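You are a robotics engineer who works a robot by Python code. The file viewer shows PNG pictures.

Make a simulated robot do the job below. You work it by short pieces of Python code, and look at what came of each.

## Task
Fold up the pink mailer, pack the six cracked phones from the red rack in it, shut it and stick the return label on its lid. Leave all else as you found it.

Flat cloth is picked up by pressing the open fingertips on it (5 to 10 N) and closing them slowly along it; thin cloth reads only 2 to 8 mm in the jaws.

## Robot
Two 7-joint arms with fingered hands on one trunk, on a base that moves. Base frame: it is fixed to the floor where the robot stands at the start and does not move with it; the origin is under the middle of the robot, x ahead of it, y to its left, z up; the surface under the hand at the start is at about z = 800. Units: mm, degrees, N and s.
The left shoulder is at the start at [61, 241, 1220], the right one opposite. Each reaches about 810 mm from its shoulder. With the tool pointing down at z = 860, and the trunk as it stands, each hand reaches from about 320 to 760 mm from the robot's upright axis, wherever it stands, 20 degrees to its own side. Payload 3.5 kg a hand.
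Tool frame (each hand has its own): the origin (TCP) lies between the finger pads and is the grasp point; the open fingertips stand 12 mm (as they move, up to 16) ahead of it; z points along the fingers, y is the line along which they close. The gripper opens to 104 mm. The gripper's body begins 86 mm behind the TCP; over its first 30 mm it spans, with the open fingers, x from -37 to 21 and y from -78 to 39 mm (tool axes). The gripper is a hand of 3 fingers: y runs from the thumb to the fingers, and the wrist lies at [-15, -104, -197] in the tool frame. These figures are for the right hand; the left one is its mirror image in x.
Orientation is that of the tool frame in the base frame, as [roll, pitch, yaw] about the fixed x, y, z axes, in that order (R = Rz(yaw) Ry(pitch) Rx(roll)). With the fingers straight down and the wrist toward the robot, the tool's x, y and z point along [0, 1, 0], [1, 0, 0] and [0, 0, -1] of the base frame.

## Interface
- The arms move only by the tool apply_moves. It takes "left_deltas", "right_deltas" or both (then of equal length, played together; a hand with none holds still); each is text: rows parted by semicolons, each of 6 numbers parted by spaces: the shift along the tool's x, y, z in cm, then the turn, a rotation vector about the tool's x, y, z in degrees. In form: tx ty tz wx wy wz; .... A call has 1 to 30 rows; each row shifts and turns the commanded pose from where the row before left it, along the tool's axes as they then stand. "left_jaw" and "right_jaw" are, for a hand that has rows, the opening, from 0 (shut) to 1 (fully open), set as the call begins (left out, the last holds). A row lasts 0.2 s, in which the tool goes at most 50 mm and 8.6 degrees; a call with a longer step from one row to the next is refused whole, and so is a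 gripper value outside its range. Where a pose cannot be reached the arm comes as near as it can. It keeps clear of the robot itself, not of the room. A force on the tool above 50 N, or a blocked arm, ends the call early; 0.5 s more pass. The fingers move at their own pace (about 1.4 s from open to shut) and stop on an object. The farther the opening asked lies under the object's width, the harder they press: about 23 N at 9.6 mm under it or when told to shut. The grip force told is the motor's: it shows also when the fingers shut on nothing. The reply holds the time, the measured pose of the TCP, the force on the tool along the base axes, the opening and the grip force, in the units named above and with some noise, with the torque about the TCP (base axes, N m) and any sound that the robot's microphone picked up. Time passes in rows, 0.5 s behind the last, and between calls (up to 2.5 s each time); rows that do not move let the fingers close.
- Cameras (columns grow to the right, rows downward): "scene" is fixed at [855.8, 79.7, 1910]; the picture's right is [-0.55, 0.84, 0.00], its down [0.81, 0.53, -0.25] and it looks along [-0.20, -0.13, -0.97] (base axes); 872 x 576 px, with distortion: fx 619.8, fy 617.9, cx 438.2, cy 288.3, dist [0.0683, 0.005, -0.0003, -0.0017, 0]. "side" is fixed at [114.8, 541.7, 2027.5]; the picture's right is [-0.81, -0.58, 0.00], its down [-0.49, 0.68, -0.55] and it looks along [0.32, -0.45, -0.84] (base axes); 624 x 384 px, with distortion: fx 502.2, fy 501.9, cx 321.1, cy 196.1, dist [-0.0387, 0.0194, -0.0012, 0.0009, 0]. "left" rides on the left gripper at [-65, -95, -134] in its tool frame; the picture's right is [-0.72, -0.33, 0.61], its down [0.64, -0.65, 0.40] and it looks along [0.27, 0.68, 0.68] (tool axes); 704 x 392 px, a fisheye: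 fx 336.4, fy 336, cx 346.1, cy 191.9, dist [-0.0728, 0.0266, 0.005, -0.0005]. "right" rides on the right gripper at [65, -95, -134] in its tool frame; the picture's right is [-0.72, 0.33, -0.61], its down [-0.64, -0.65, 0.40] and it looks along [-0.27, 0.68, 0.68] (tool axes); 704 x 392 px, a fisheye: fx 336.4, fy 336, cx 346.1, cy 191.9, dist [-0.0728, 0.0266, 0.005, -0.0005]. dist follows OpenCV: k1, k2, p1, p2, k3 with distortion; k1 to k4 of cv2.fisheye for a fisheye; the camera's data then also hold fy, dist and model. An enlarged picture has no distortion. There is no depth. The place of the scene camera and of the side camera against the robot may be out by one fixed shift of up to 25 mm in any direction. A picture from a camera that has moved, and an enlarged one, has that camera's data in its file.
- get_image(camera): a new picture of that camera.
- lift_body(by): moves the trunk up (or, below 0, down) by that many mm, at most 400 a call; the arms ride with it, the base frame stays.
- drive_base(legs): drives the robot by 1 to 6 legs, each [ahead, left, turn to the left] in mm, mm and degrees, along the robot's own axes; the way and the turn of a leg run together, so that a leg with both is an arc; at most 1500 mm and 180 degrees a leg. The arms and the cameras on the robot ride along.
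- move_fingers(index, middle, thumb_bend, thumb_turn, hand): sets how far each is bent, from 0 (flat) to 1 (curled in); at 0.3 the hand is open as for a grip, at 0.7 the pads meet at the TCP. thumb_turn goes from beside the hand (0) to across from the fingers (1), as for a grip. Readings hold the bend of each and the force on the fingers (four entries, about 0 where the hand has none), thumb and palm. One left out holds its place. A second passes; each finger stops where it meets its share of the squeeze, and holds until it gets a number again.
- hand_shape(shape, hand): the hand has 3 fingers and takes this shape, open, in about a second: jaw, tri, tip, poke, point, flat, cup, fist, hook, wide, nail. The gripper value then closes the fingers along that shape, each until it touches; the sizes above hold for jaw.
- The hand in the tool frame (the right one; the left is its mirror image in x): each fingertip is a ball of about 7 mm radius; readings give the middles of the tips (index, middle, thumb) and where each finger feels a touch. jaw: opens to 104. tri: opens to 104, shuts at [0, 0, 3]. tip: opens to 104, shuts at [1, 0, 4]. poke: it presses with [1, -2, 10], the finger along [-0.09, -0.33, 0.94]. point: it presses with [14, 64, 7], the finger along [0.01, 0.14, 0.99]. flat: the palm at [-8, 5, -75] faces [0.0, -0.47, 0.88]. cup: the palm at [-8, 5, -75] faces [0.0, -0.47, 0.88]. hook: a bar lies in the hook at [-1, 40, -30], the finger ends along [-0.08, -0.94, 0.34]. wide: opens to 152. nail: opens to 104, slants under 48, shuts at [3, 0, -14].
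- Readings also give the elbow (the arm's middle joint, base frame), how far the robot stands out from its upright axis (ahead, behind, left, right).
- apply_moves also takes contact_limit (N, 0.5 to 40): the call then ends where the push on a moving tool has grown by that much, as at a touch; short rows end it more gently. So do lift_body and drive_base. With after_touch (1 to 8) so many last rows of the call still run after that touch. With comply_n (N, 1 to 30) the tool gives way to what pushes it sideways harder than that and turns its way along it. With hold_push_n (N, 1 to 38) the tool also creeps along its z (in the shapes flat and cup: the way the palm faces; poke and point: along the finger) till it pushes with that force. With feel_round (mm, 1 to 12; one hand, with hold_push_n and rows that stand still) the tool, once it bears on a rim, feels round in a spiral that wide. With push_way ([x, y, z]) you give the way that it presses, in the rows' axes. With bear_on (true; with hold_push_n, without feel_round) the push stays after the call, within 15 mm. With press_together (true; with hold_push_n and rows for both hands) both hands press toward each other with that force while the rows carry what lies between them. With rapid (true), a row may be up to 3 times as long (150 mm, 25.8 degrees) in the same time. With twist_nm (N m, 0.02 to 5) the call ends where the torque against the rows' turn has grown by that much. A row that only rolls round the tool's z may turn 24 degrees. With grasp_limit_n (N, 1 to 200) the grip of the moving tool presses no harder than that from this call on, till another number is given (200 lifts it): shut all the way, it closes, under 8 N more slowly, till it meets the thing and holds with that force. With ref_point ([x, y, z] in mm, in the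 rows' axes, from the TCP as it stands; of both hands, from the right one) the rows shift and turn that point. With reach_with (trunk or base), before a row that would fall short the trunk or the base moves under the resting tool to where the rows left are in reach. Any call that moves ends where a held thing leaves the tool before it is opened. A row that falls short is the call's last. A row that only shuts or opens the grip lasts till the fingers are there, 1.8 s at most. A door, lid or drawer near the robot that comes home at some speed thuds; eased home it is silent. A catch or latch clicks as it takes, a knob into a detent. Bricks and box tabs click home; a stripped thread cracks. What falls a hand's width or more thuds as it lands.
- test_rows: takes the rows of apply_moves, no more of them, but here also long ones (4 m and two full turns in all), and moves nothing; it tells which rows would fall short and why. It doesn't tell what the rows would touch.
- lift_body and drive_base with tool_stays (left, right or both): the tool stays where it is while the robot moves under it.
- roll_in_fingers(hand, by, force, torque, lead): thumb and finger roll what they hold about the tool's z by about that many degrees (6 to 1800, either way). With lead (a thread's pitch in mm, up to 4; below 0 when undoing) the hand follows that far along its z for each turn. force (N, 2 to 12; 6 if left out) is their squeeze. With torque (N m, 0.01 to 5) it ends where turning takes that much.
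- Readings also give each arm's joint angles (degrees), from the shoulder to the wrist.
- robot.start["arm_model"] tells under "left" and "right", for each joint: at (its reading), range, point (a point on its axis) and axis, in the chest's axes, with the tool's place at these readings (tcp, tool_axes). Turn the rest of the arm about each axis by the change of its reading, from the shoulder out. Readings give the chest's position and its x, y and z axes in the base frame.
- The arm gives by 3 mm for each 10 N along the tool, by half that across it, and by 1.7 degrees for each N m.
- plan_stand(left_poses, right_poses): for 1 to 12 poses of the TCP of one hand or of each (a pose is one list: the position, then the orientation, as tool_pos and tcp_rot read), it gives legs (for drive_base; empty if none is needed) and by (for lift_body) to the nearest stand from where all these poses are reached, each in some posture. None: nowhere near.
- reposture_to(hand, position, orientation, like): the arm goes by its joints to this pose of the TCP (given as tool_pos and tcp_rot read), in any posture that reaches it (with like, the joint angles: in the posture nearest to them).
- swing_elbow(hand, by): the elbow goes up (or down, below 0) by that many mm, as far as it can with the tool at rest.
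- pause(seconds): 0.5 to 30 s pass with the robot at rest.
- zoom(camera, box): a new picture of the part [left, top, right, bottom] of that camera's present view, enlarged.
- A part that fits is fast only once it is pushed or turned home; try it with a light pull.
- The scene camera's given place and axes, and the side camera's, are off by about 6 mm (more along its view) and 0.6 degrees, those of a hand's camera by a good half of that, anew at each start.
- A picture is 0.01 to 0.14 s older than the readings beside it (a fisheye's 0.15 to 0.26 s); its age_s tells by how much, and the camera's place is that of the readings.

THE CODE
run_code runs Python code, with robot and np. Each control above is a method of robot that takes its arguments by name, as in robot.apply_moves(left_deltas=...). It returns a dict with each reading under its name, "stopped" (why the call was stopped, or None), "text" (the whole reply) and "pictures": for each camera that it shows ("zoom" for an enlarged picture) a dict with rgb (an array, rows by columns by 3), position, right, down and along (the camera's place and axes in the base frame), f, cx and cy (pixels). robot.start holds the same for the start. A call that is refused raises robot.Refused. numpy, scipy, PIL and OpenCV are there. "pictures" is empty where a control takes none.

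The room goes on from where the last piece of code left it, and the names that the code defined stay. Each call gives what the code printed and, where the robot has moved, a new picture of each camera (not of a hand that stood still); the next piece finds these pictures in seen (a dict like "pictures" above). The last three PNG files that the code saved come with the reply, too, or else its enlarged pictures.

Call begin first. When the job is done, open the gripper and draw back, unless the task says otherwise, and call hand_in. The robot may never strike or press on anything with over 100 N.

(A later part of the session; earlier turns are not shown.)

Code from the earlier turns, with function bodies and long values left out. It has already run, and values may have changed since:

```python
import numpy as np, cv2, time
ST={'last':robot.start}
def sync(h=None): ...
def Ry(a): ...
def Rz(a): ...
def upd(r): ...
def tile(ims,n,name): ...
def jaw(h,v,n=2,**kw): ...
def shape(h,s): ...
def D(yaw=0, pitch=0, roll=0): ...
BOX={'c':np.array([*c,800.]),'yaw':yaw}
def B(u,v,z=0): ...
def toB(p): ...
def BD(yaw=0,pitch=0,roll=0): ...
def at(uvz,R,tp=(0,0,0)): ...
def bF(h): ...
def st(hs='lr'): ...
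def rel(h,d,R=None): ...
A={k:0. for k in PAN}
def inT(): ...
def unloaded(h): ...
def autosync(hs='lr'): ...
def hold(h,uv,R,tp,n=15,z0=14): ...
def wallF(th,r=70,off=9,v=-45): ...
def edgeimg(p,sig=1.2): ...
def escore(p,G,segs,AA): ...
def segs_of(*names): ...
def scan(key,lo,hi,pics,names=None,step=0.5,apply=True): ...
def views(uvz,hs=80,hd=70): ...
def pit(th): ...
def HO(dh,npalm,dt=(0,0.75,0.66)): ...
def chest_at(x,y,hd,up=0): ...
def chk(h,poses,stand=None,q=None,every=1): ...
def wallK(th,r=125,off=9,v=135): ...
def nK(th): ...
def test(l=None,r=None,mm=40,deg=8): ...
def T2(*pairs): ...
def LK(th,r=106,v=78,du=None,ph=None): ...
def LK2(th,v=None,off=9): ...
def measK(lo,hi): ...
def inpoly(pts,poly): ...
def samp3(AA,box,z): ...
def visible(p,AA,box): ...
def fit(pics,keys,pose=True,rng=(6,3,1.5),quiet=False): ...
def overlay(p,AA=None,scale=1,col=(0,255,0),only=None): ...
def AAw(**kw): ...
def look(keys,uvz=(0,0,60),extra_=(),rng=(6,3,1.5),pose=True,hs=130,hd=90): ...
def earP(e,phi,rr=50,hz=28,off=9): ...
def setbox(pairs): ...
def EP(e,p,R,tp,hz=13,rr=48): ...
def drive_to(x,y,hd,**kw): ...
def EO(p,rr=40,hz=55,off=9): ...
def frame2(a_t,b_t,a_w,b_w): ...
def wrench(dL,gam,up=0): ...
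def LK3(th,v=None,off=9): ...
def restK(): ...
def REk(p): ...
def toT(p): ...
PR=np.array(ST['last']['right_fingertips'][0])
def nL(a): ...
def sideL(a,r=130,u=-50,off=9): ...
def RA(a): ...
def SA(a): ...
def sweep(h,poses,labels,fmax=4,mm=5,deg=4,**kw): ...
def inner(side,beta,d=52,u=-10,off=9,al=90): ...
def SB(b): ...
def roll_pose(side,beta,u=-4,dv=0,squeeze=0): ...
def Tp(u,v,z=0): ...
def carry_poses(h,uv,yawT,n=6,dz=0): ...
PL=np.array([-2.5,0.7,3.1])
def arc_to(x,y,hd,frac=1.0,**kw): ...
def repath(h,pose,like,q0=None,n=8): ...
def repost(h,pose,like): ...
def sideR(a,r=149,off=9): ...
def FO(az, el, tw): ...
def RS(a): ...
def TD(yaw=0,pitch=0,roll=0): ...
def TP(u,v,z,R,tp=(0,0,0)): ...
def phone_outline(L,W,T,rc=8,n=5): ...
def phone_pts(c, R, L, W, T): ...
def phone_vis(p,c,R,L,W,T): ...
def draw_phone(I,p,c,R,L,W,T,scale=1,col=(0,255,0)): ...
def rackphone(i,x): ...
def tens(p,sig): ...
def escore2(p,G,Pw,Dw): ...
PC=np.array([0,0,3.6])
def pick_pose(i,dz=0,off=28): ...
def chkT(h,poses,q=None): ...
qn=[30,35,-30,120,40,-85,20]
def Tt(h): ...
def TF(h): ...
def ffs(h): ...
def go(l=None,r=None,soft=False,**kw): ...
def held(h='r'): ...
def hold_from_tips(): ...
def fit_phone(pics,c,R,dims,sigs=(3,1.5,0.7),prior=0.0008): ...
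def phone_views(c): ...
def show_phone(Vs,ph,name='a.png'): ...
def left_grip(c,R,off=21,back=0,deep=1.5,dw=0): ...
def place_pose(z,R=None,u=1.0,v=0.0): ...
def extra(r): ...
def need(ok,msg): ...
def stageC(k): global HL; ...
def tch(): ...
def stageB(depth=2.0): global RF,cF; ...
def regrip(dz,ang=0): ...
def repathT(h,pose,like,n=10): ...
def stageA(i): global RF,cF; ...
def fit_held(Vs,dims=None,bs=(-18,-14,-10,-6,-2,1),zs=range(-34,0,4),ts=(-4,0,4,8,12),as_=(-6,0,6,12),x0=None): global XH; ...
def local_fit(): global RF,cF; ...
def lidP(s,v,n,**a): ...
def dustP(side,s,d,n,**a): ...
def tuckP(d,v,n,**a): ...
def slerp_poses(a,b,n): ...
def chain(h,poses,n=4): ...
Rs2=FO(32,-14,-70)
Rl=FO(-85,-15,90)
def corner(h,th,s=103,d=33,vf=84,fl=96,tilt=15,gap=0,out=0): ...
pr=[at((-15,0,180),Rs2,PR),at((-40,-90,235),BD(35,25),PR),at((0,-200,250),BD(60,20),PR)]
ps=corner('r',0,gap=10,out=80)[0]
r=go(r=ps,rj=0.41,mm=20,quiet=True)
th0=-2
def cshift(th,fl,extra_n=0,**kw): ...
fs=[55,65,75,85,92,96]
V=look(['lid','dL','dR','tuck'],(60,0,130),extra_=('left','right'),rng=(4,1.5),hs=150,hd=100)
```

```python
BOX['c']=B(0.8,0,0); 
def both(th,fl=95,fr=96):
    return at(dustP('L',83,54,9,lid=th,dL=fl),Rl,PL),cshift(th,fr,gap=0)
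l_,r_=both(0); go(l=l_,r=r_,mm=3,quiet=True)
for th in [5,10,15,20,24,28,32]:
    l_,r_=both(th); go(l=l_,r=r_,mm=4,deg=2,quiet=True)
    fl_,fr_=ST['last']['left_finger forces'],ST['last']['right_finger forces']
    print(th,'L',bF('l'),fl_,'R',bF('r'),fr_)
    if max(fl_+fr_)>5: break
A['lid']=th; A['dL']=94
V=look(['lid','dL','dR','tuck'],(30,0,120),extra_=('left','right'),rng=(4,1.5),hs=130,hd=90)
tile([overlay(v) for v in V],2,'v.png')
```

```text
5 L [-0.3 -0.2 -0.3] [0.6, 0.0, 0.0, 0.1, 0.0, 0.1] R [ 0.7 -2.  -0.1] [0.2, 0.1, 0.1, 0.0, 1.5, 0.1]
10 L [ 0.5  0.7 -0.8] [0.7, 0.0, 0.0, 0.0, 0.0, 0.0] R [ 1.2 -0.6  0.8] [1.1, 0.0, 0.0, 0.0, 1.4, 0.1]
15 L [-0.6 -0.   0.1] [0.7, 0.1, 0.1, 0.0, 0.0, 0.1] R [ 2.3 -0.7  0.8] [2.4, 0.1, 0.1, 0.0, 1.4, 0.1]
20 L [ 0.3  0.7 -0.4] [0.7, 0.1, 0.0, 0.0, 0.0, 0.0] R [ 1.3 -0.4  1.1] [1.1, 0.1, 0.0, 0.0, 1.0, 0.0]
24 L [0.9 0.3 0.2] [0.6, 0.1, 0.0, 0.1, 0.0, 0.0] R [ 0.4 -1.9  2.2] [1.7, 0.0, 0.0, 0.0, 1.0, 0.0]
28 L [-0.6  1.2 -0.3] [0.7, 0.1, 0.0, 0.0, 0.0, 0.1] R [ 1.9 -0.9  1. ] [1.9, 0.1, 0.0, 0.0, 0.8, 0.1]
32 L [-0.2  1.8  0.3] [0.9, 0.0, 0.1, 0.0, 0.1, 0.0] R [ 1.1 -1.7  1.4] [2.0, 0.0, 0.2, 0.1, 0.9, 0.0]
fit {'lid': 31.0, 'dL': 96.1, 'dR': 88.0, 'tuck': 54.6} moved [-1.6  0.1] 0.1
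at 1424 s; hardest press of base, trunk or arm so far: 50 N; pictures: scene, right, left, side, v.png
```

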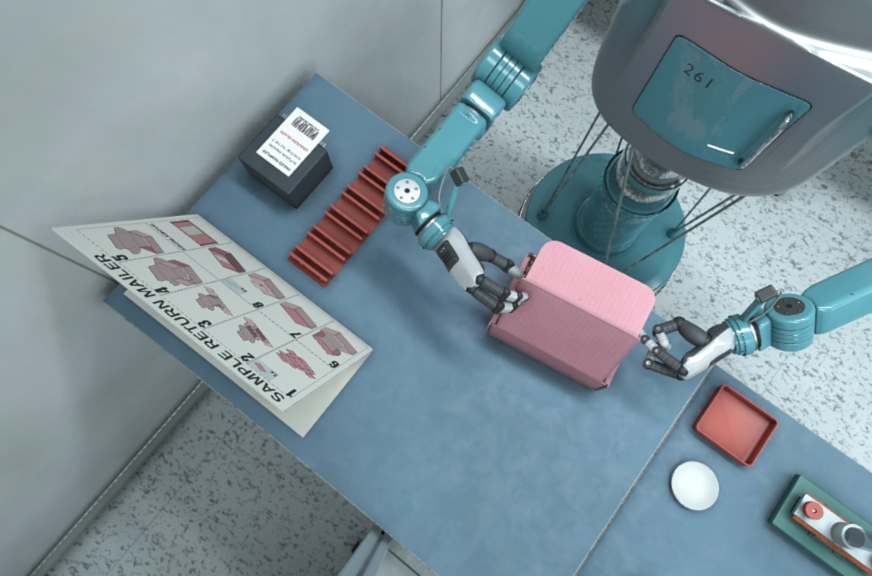

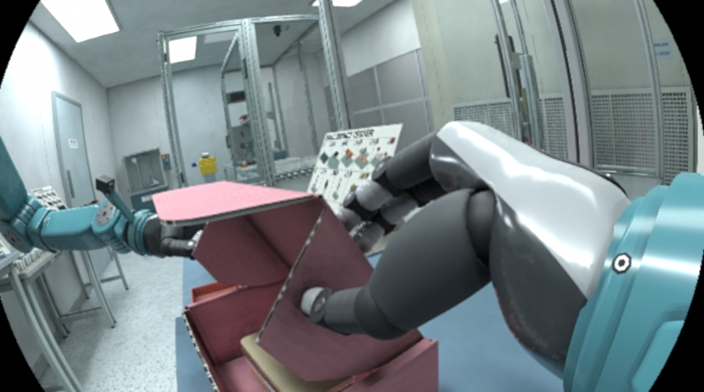

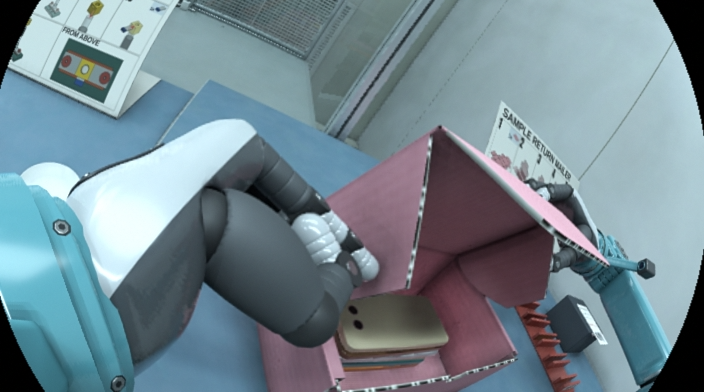

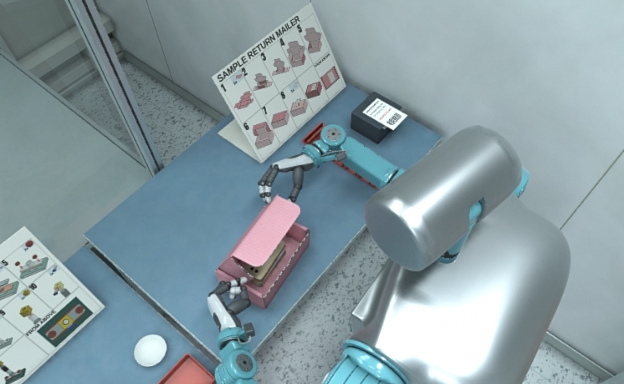

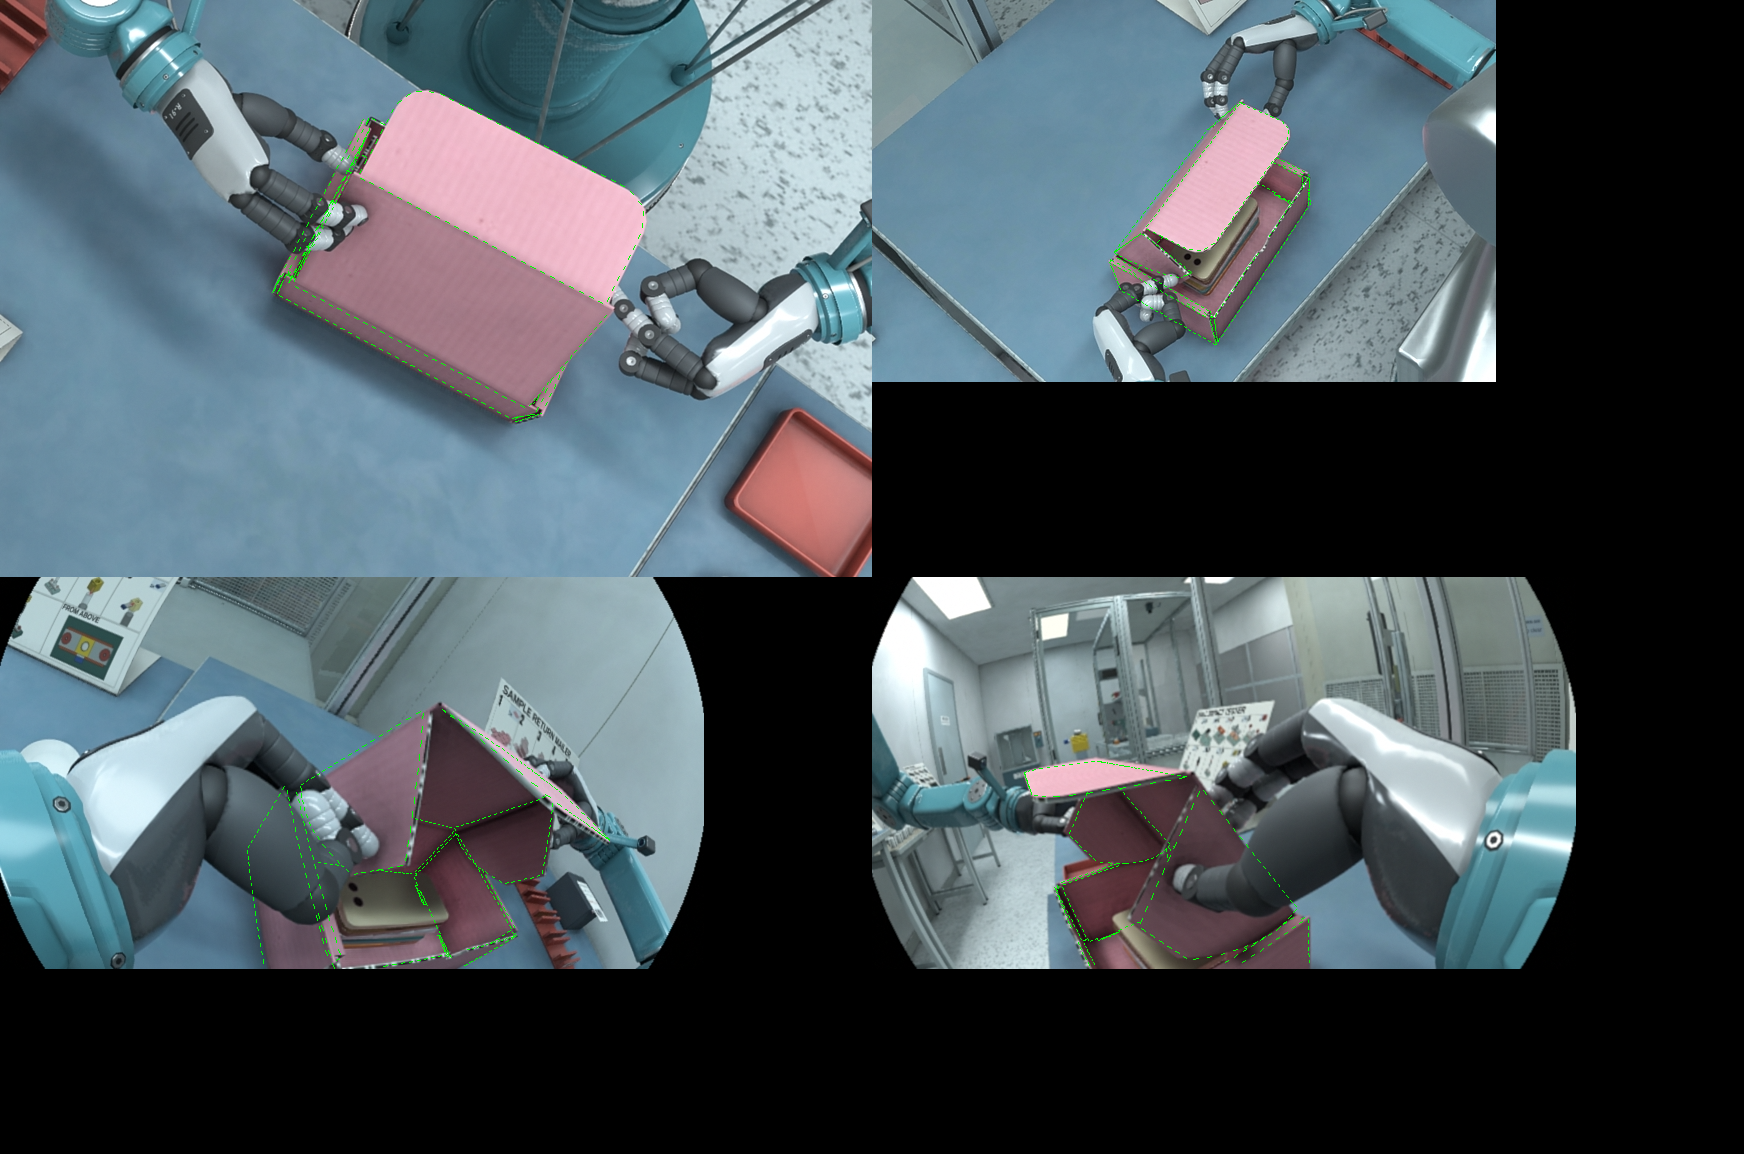

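```python
BOX['c']=B(1.0,0,0)
for th in [35,38,41,44,47]:
    l_,r_=both(th,fl=94,fr=97); go(l=l_,r=r_,mm=4,deg=2,quiet=True)
    fl_,fr_=ST['last']['left_finger forces'],ST['last']['right_finger forces']
    print(th,'L',bF('l'),fl_,'R',bF('r'),fr_)
    if max(fl_+fr_)>5: break
A['lid']=th-1; A['dL']=94; A['dR']=92
V=look(['lid','dL','dR','tuck'],(20,0,110),extra_=('left','right'),rng=(4,1.5),hs=120,hd=70)
tile([overlay(v) for v in V],2,'v.png'); st(); print(ST['last']['right_joint angles'])
```

```text
35 L [-0.5  0.8  0.3] [0.9, 0.1, 0.0, 0.0, 0.0, 0.0] R [ 2.1 -2.2  0.5] [2.2, 0.0, 0.0, 0.0, 1.3, 0.0]
38 L [ 0.3  0.9 -0.5] [0.5, 0.1, 0.1, 0.1, 0.0, 0.1] R [ 0.8 -1.7  1.5] [1.9, 0.0, 0.0, 0.0, 1.3, 0.0]
41 L [-0.3  1.1  1.6] [0.8, 0.0, 0.1, 0.0, 0.0, 0.0] R [ 1.6 -1.8  2.7] [1.8, 0.0, 0.0, 0.1, 1.4, 0.0]
44 L [-1.3  0.9  0.5] [0.8, 0.1, 0.0, 0.1, 0.0, 0.0] R [ 1.6 -1.1  1.3] [1.8, 0.0, 0.0, 0.0, 1.0, 0.0]
47 L [ 0.6  0.6 -0.6] [0.7, 0.0, 0.1, 0.1, 0.0, 0.1] R [ 2.2 -1.8  2.3] [1.8, 0.0, 0.1, 0.0, 1.2, 0.0]
fit {'lid': 46.0, 'dL': 97.4, 'dR': 87.6, 'tuck': 54.6} moved [-1.6  0.2] 0.15
l tcp [-22.1 106.7 102.7] tips [[-29.0, 105.0, 106.8], [-30.6, 154.0, 105.7], [-27.8, 144.6, 118.4]] F [ 0.6  0.5 -0.6] ff [0.7, 0.0, 0.1, 0.1, 0.0, 0.1] touch [array([-27. ,  97.3, 105.7]), None, None]
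r tcp [ -7.1 -97.8 149.7] tips [[4.1, -82.1, 166.9], [17.0, -86.9, 156.5], [-24.6, -105.5, 131.8]] F [ 2.2 -1.8  2.3] ff [1.8, 0.0, 0.1, 0.0, 1.2, 0.0] touch [array([ -0.1, -82.6, 163.6]), None, array([-28.4, -97.9, 129. ])]
[22.0, 11.9, -0.3, 76.6, 102.0, -79.2, -48.6]
at 1429 s; hardest press of base, trunk or arm so far: 50 N; pictures: scene, right, left, side, v.png
```

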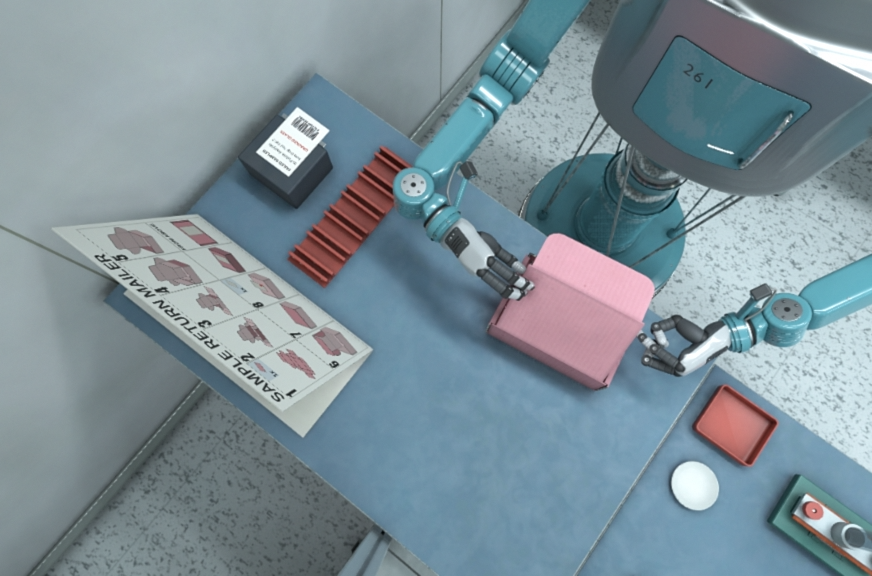

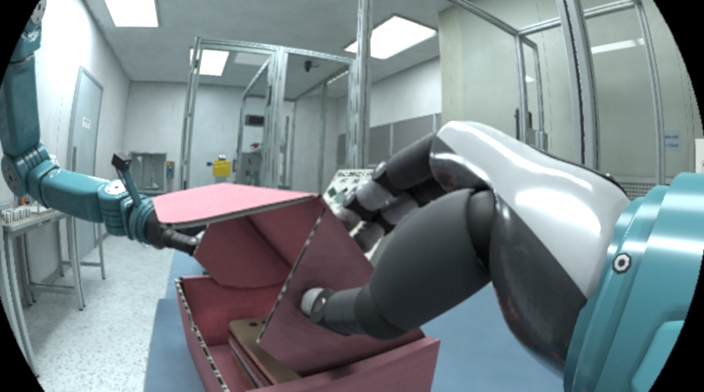

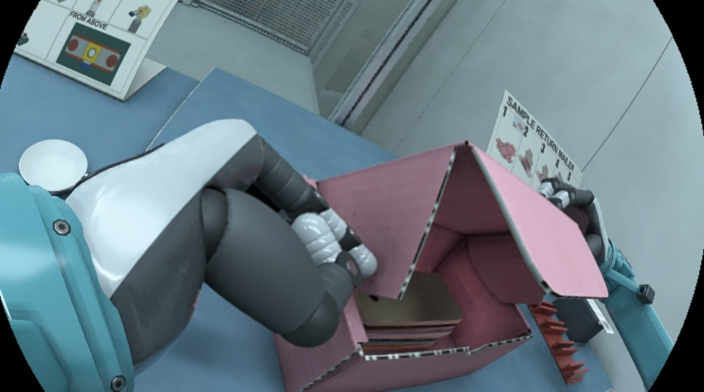

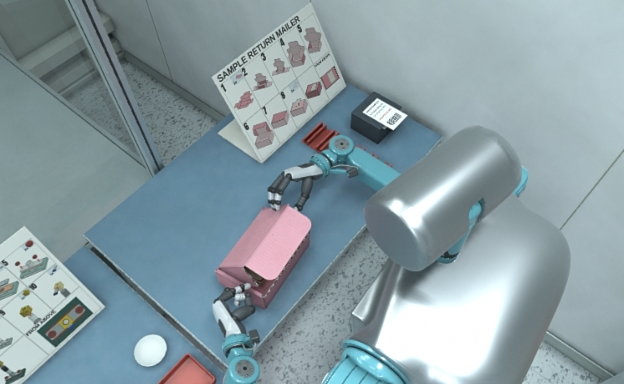

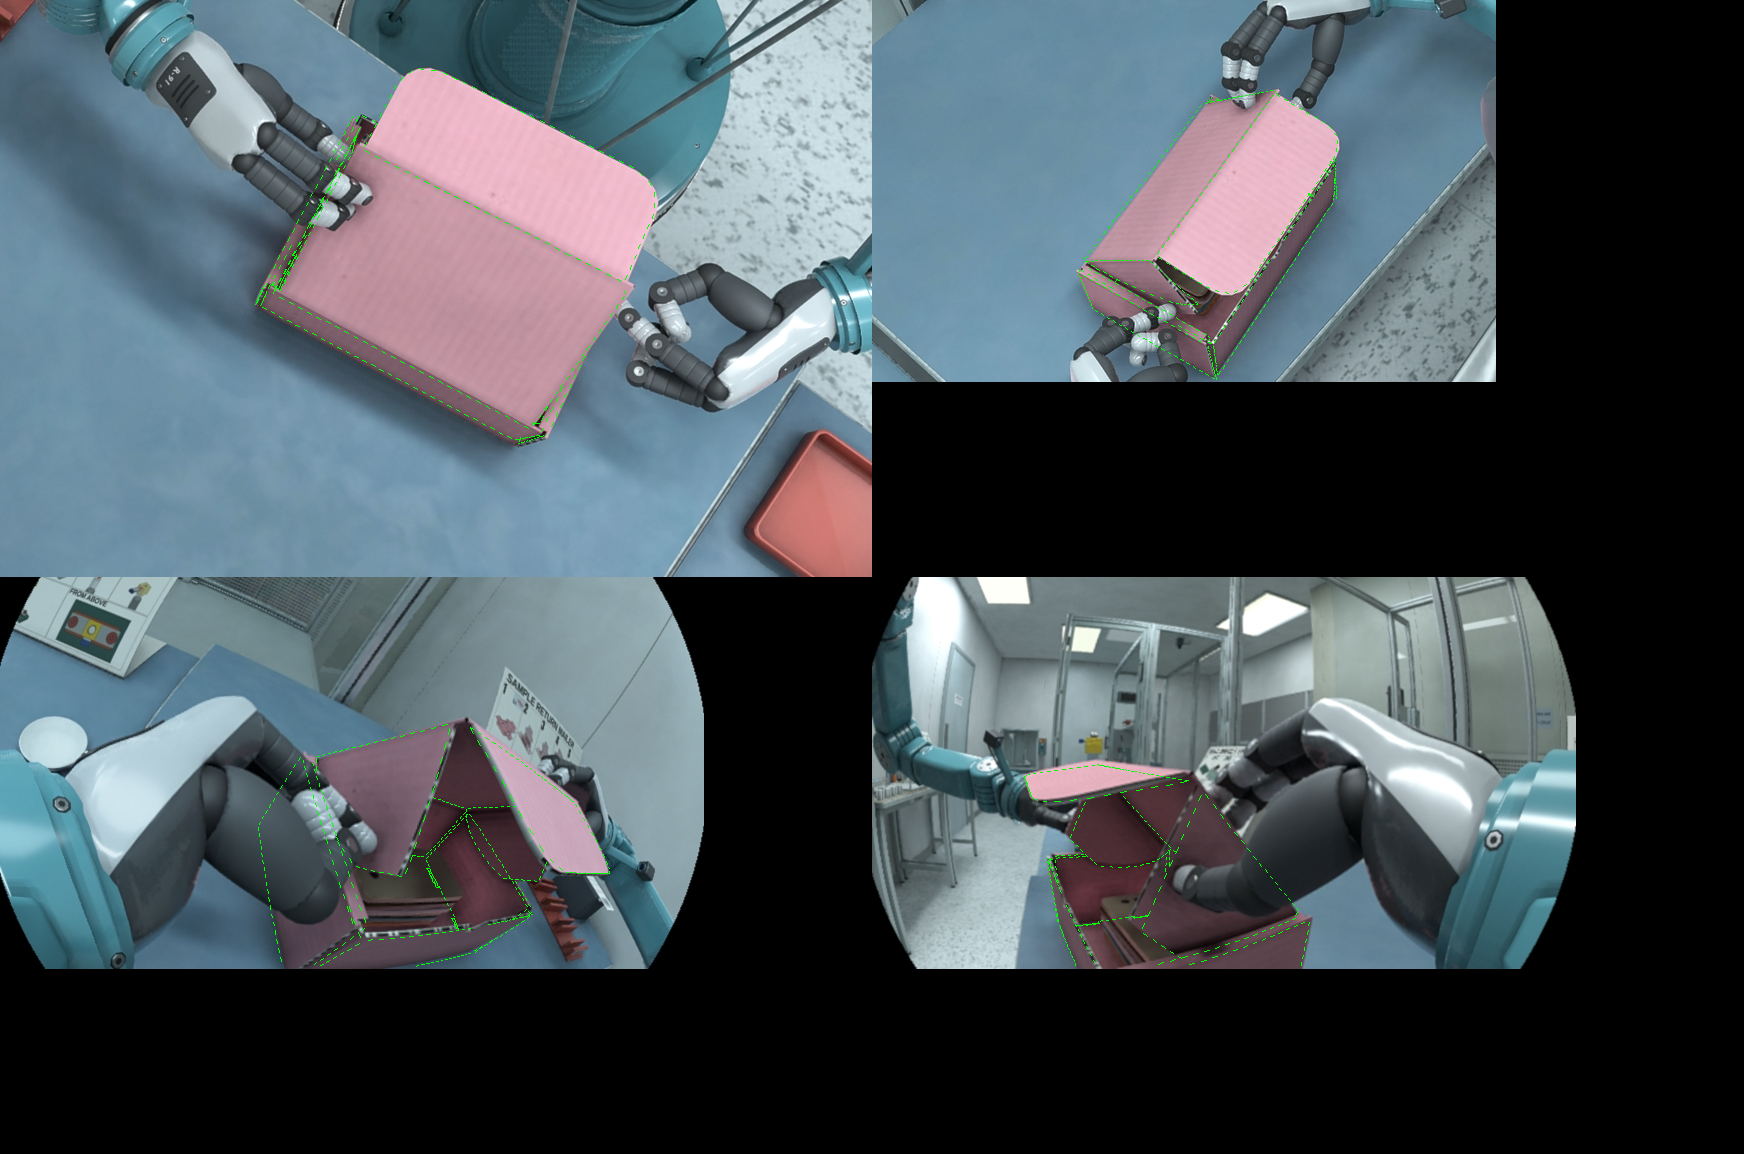

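```python
BOX['c']=B(0.8,0,0)
go(l=[rel('l',(0,10,2)),rel('l',(-5,40,25))],mm=5,quiet=True); st()
A['dL']=90; A['dR']=92
for Rq in (BD(-25,42),BD(-45,30),BD(-35,38)):
    print('--')
    chk('l',chain('l',[at((-50,150,200),FO(-70,-35,50),PL),at(tuckP(48,0,28),Rq,PL),at(tuckP(48,0,9,lid=54,tuck=104),Rq,PL),at(tuckP(42,0,9,lid=68,tuck=102),Rq,PL)]),every=3)
```

```text
l tcp [-26.8 146.9 128.5] tips [[-29.1, 144.1, 130.8], [-35.3, 194.1, 131.5], [-32.5, 184.8, 144.2]] F [ 0.2 -0.   0.5] ff [0.0, 0.0, 0.0, 0.0, 0.0, 0.0] touch None
r tcp [ -8.  -97.8 149.6] tips [[3.2, -82.1, 166.8], [16.1, -86.9, 156.4], [-25.5, -105.5, 131.7]] F [ 1.3 -2.   1.4] ff [1.7, 0.0, 0.0, 0.0, 1.1, 0.1] touch [array([ -0.7, -81.7, 162.8]), None, array([-27.9, -97.6, 129.5])]
--
l [-34 148 146] err 0 0 q [ -7  45 -18 117  88 -12  17] elbow [-390  480  230] wrist [-157  330  187]
l [-50 154 200] err 0 0 q [-16  40  -6 132  58 -20  16] elbow [-425  469  224] wrist [-187  324  249]
l [-67  41 203] err 0 0 q [-15   1 -26 140  -3 -43   4] elbow [-467  273  159] wrist [-239  162  278]
l [-67   3 167] err 0 0 q [-19  -7 -32 130 -20 -32   1] elbow [-490  230  170] wrist [-251  106  244]
l [-63   3 123] err 0 0 q [-20  -6 -29 122 -20 -23   3] elbow [-493  236  170] wrist [-247  106  200]
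l [-69   3 103] err 0 0 q [-21  -6 -28 119 -21 -18   4] elbow [-500  236  173] wrist [-252  106  179]
--
l [-34 148 146] err 0 0 q [ -7  45 -18 117  88 -12  17] elbow [-390  480  230] wrist [-157  330  187]
l [-50 154 200] err 0 0 q [-16  40  -6 132  58 -20  16] elbow [-425  469  224] wrist [-187  324  249]
l [-66  41 204] err 0 0 q [  3  20 -27 140  20 -55  11] elbow [-362  364  163] wrist [-190  196  306]
l [-65   3 168] err 0 0 q [  7  16 -36 133   9 -56   6] elbow [-350  336  157] wrist [-188  148  286]
l [-62   3 124] err 0 0 q [  4  17 -37 126   9 -46   5] elbow [-365  345  157] wrist [-185  148  242]
l [-67   3 103] err 0 0 q [  2  18 -37 123   8 -42   5] elbow [-376  347  158] wrist [-190  148  222]
--
l [-34 148 146] err 0 0 q [ -7  45 -18 117  88 -12  17] elbow [-390  480  230] wrist [-157  330  187]
l [-50 154 200] err 0 0 q [-16  40  -6 132  58 -20  16] elbow [-425  469  224] wrist [-187  324  249]
l [-66  41 203] err 0 0 q [ -7  11 -25 140   8 -48   7] elbow [-422  321  154] wrist [-218  183  287]
l [-66   3 167] err 0 0 q [ -8   6 -33 132  -6 -43   3] elbow [-430  290  152] wrist [-225  133  258]
l [-63   3 123] err 0 0 q [-10   7 -32 125  -6 -33   3] elbow [-438  298  154] wrist [-221  133  214]
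l [-68   3 103] err 0 0 q [-11   7 -32 122  -7 -29   4] elbow [-447  300  156] wrist [-226  133  194]
at 1432 s; hardest press of base, trunk or arm so far: 50 N; pictures: scene, left, side
```

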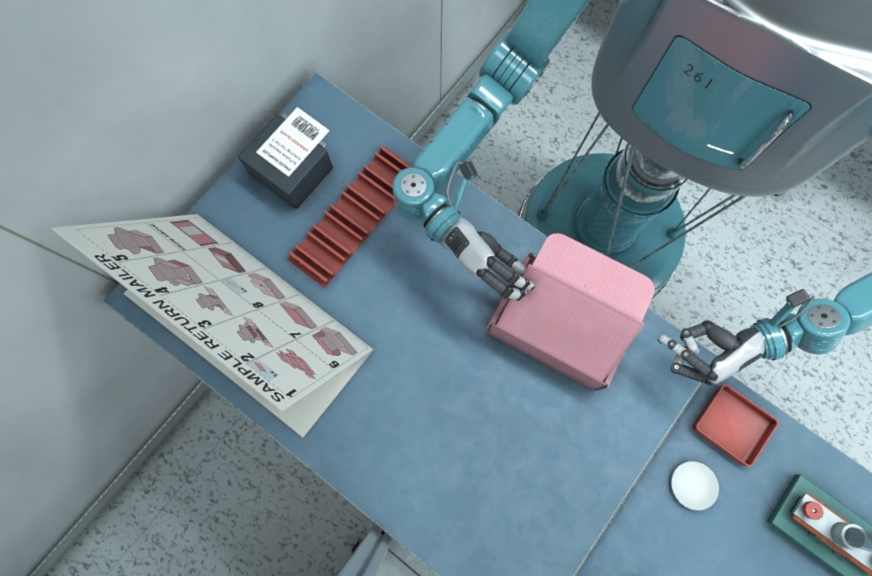

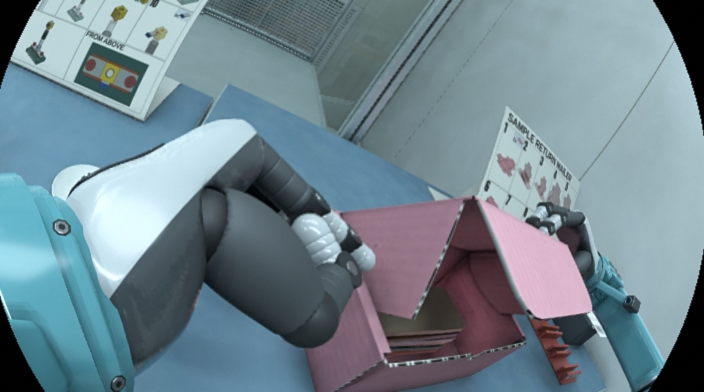

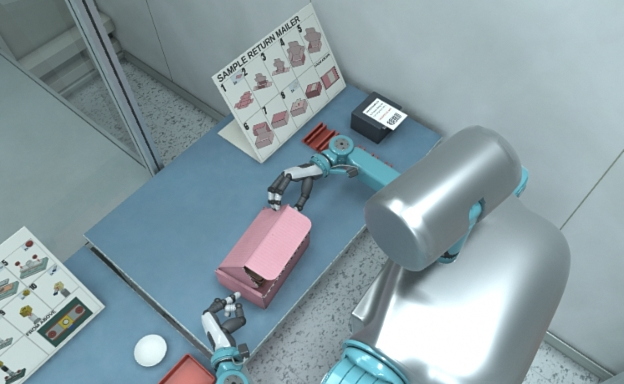

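```python
Rq=BD(-22,47)
pl=[at((5,150,215),FO(-70,-35,50),PL),at((-10,20,235),BD(-30,42),PL),at(tuckP(50,-5,32),Rq,PL)]
need(test(l=pl),'reach')
for ps in pl:
    r=go(l=ps,quiet=True,mm=20); print(r['left_joint angles'],np.round(toB(r['left_elbow'])),extra(r))
go(r=[cshift(49,94),cshift(52,93)],mm=4,deg=2,quiet=True)
A['lid']=51
V=look(['lid','tuck'],(20,0,110),extra_=('left','right'),rng=(3,1.5),hs=120,hd=70)
st()
tile([overlay(v) for v in V],2,'v.png')
```

```text
["left hand would fall short: row 3 (row 3: the arm would meet the robot's body; short by 23.0 mm and 3.0 degrees; the last pose is in reach with the trunk moved by 50.0 mm; with reach_with the robot looks for a place from which the rows are in reach)"]
Traceback (most recent call last):
  File "code184", line 4, in <module>
    need(test(l=pl),'reach')
    ~~~~^^^^^^^^^^^^^^^^^^^^
  File "code137", line 4, in need
    if not ok: raise RuntimeError(msg)
               ^^^^^^^^^^^^^^^^^^^^^^^
RuntimeError: reach
at 1432 s; hardest press of base, trunk or arm so far: 50 N; pictures: scene, side
```

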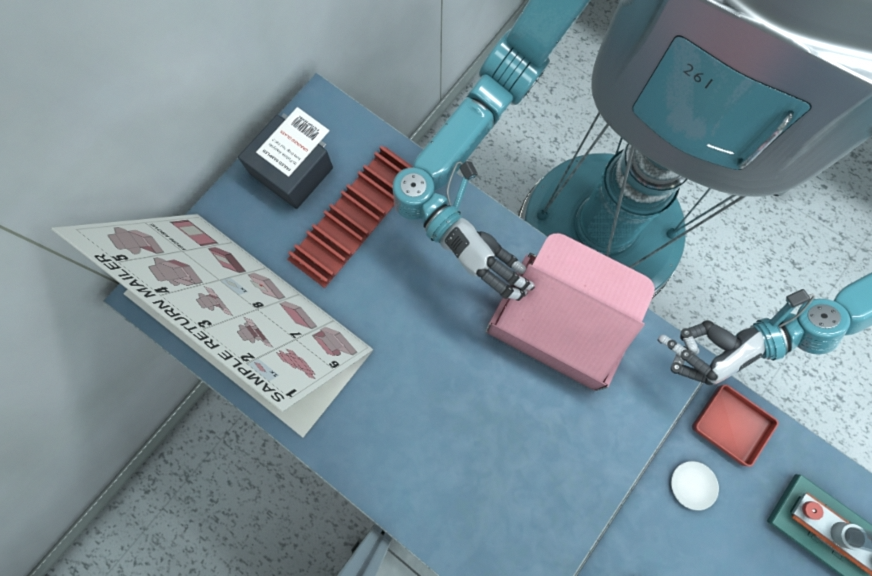

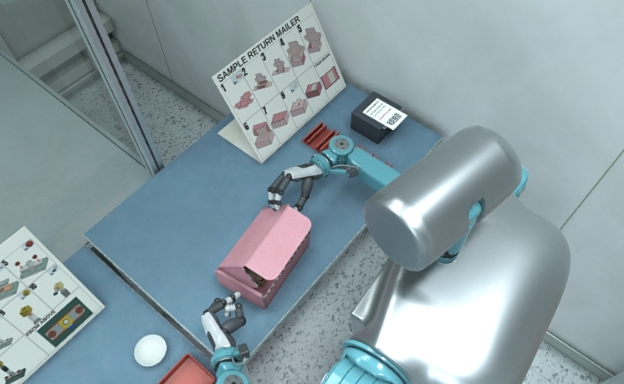

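```python
def RQ(yaw,pitch,lean): return Rz(BOX['yaw'])@Ry(-lean)@D(yaw,pitch,0)
for Rq in (RQ(-50,35,15),RQ(-45,30,15),RQ(-60,35,20)):
    Rb=Rz(-BOX['yaw'])@Rq
    print('knuckle',np.round(Rb@[10,41,-45]),'mid joint',np.round(Rb@[19,30,-31]),'thumb joint',np.round(Rb@[0,-25,-23]),'thumb kn',np.round(Rb@[0,-50,-60]),'cam',np.round(Rb@[-65,-95,-134]))
    pl=[at((5,150,215),FO(-70,-35,50),PL),at((-20,40,225),Rq,PL),at(tuckP(50,10,32),Rq,PL),at(tuckP(48,10,9,lid=54,tuck=104),Rq,PL),at(tuckP(42,10,9,lid=68,tuck=102),Rq,PL)]
    test(l=pl); chk('l',chain('l',pl),every=4)
```

```text
knuckle [-3.  0. 62.] mid joint [ 7.  7. 46.] thumb joint [-22.  26.  -1.] thumb kn [-52.  58.   7.] cam [-158.   77.   15.]
['every row is in reach']
l [-21 148 150] err 0 0 q [ -5  44 -19 115  87 -14  19] elbow [-380  476  227] wrist [-143  330  191]
l [ -2 126 218] err 0 0 q [  1  38 -14 128  49 -26  16] elbow [-361  451  208] wrist [-137  296  272]
l [-34  36 222] err 0 0 q [  8  27 -31 135  19 -37  -3] elbow [-336  394  178] wrist [-172  198  291]
l [-70  13 189] err 0 0 q [  0  23 -35 134  10 -33  -5] elbow [-382  376  166] wrist [-209  175  257]
l [-62  13 123] err 0 0 q [ -2  24 -37 122  10 -19  -7] elbow [-390  381  168] wrist [-201  175  191]
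knuckle [ 0. -2. 62.] mid joint [ 9.  6. 46.] thumb joint [-25.  23.   1.] thumb kn [-57.  52.  13.] cam [-164.   60.   27.]
['every row is in reach']
l [-21 148 150] err 0 0 q [ -5  44 -19 115  87 -14  19] elbow [-380  476  227] wrist [-143  330  191]
l [ -2 126 218] err 0 0 q [  1  36 -13 129  46 -30  18] elbow [-362  444  202] wrist [-139  292  277]
l [-34  36 223] err 0 0 q [  8  22 -32 137   9 -48   2] elbow [-338  369  168] wrist [-183  180  305]
l [-71  13 189] err 0 0 q [ -1  19 -37 136  -1 -43   1] elbow [-386  353  159] wrist [-220  158  272]
l [-62  13 124] err 0 0 q [ -4  19 -37 125  -2 -28   1] elbow [-402  358  161] wrist [-212  158  206]
knuckle [-9. -2. 61.] mid joint [ 4.  4. 47.] thumb joint [-17.  29.  -2.] thumb kn [-42.  65.   6.] cam [-144.  101.    6.]
['every row is in reach']
l [-21 148 150] err 0 0 q [ -5  44 -19 115  87 -14  19] elbow [-380  476  227] wrist [-143  330  191]
l [ -1 126 218] err 0 0 q [  2  42 -16 126  53 -22  12] elbow [-353  466  220] wrist [-132  301  269]
l [-33  36 223] err 0 0 q [ 16  37 -36 131  33 -29 -12] elbow [-303  435  209] wrist [-149  215  289]
l [-70  13 189] err 0 0 q [  7  32 -39 132  24 -27 -14] elbow [-342  415  187] wrist [-186  193  255]
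l [-62  13 124] err 0 0 q [  7  33 -44 119  25 -13 -17] elbow [-344  418  189] wrist [-178  193  190]
at 1432 s; hardest press of base, trunk or arm so far: 50 N; pictures: scene, side
```

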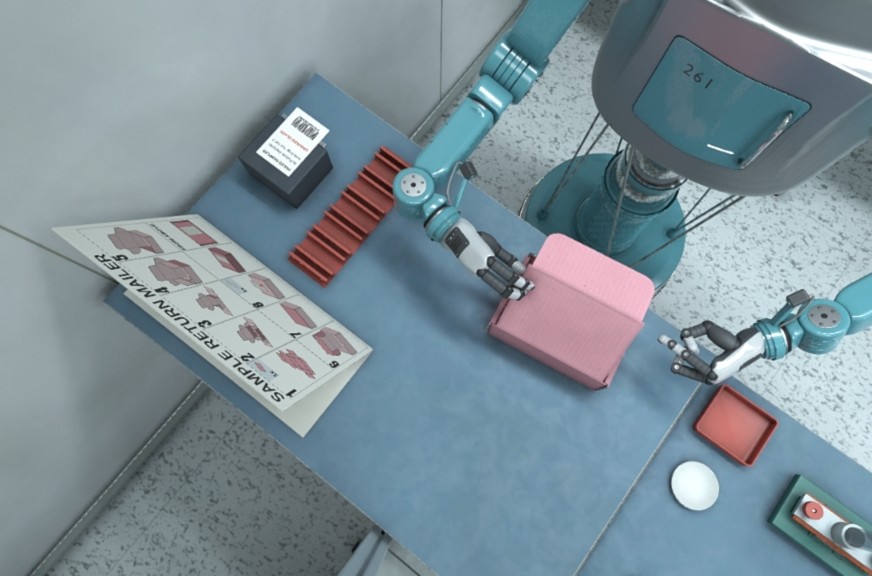

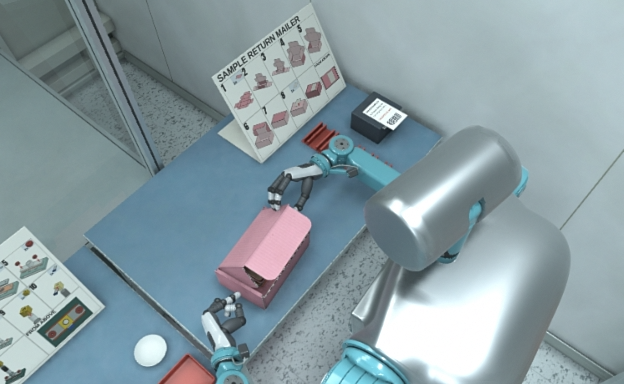

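```python
Rq=RQ(-50,28,19)
pl=[at((5,150,215),FO(-70,-35,50),PL),at((-20,40,225),Rq,PL),at(tuckP(54,10,28),Rq,PL)]
need(test(l=pl),'reach')
for ps in pl:
    r=go(l=ps,quiet=True,mm=20); print(r['left_joint angles'],np.round(toB(r['left_elbow'])),extra(r))
go(r=[cshift(49,94),cshift(52,93)],mm=4,deg=2,quiet=True)
A['lid']=51
V=look(['lid','tuck'],(20,0,110),extra_=('left','right'),rng=(3,1.5),hs=120,hd=70)
st()
tile([overlay(v) for v in V],2,'v.png')
```

```text
['every row is in reach']
[-0.3, 44.3, -12.8, 125.1, 54.0, -20.6, 27.4] [-361.  480.  230.] []
[14.9, 30.4, -35.1, 135.2, 14.4, -43.8, 3.9] [-306.  408.  188.] []
[5.0, 23.8, -41.0, 139.1, 0.8, -45.2, 2.4] [-357.  377.  166.] []
fit {'lid': 51.0, 'tuck': 54.6} moved [-1.5  0.1] -0.3
l tcp [-75.6  12.  204.7] tips [[-77.6, 11.2, 200.9], [-97.6, 37.9, 238.8], [-104.0, 24.9, 232.0]] F [ 0.4 -0.  -0.1] ff [0.0, 0.0, 0.0, 0.1, 0.1, 0.1] touch None
r tcp [ -10.7 -100.3  144. ] tips [[-1.1, -84.4, 162.0], [12.7, -89.2, 152.7], [-26.6, -108.1, 124.7]] F [ 1.3 -0.8  1. ] ff [1.5, 0.0, 0.1, 0.0, 1.2, 0.0] touch [array([ -5.2, -84.5, 158.6]), None, array([ -29.8, -100.4,  120.4])]
at 1439 s; hardest press of base, trunk or arm so far: 50 N; pictures: scene, right, left, side, v.png
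```

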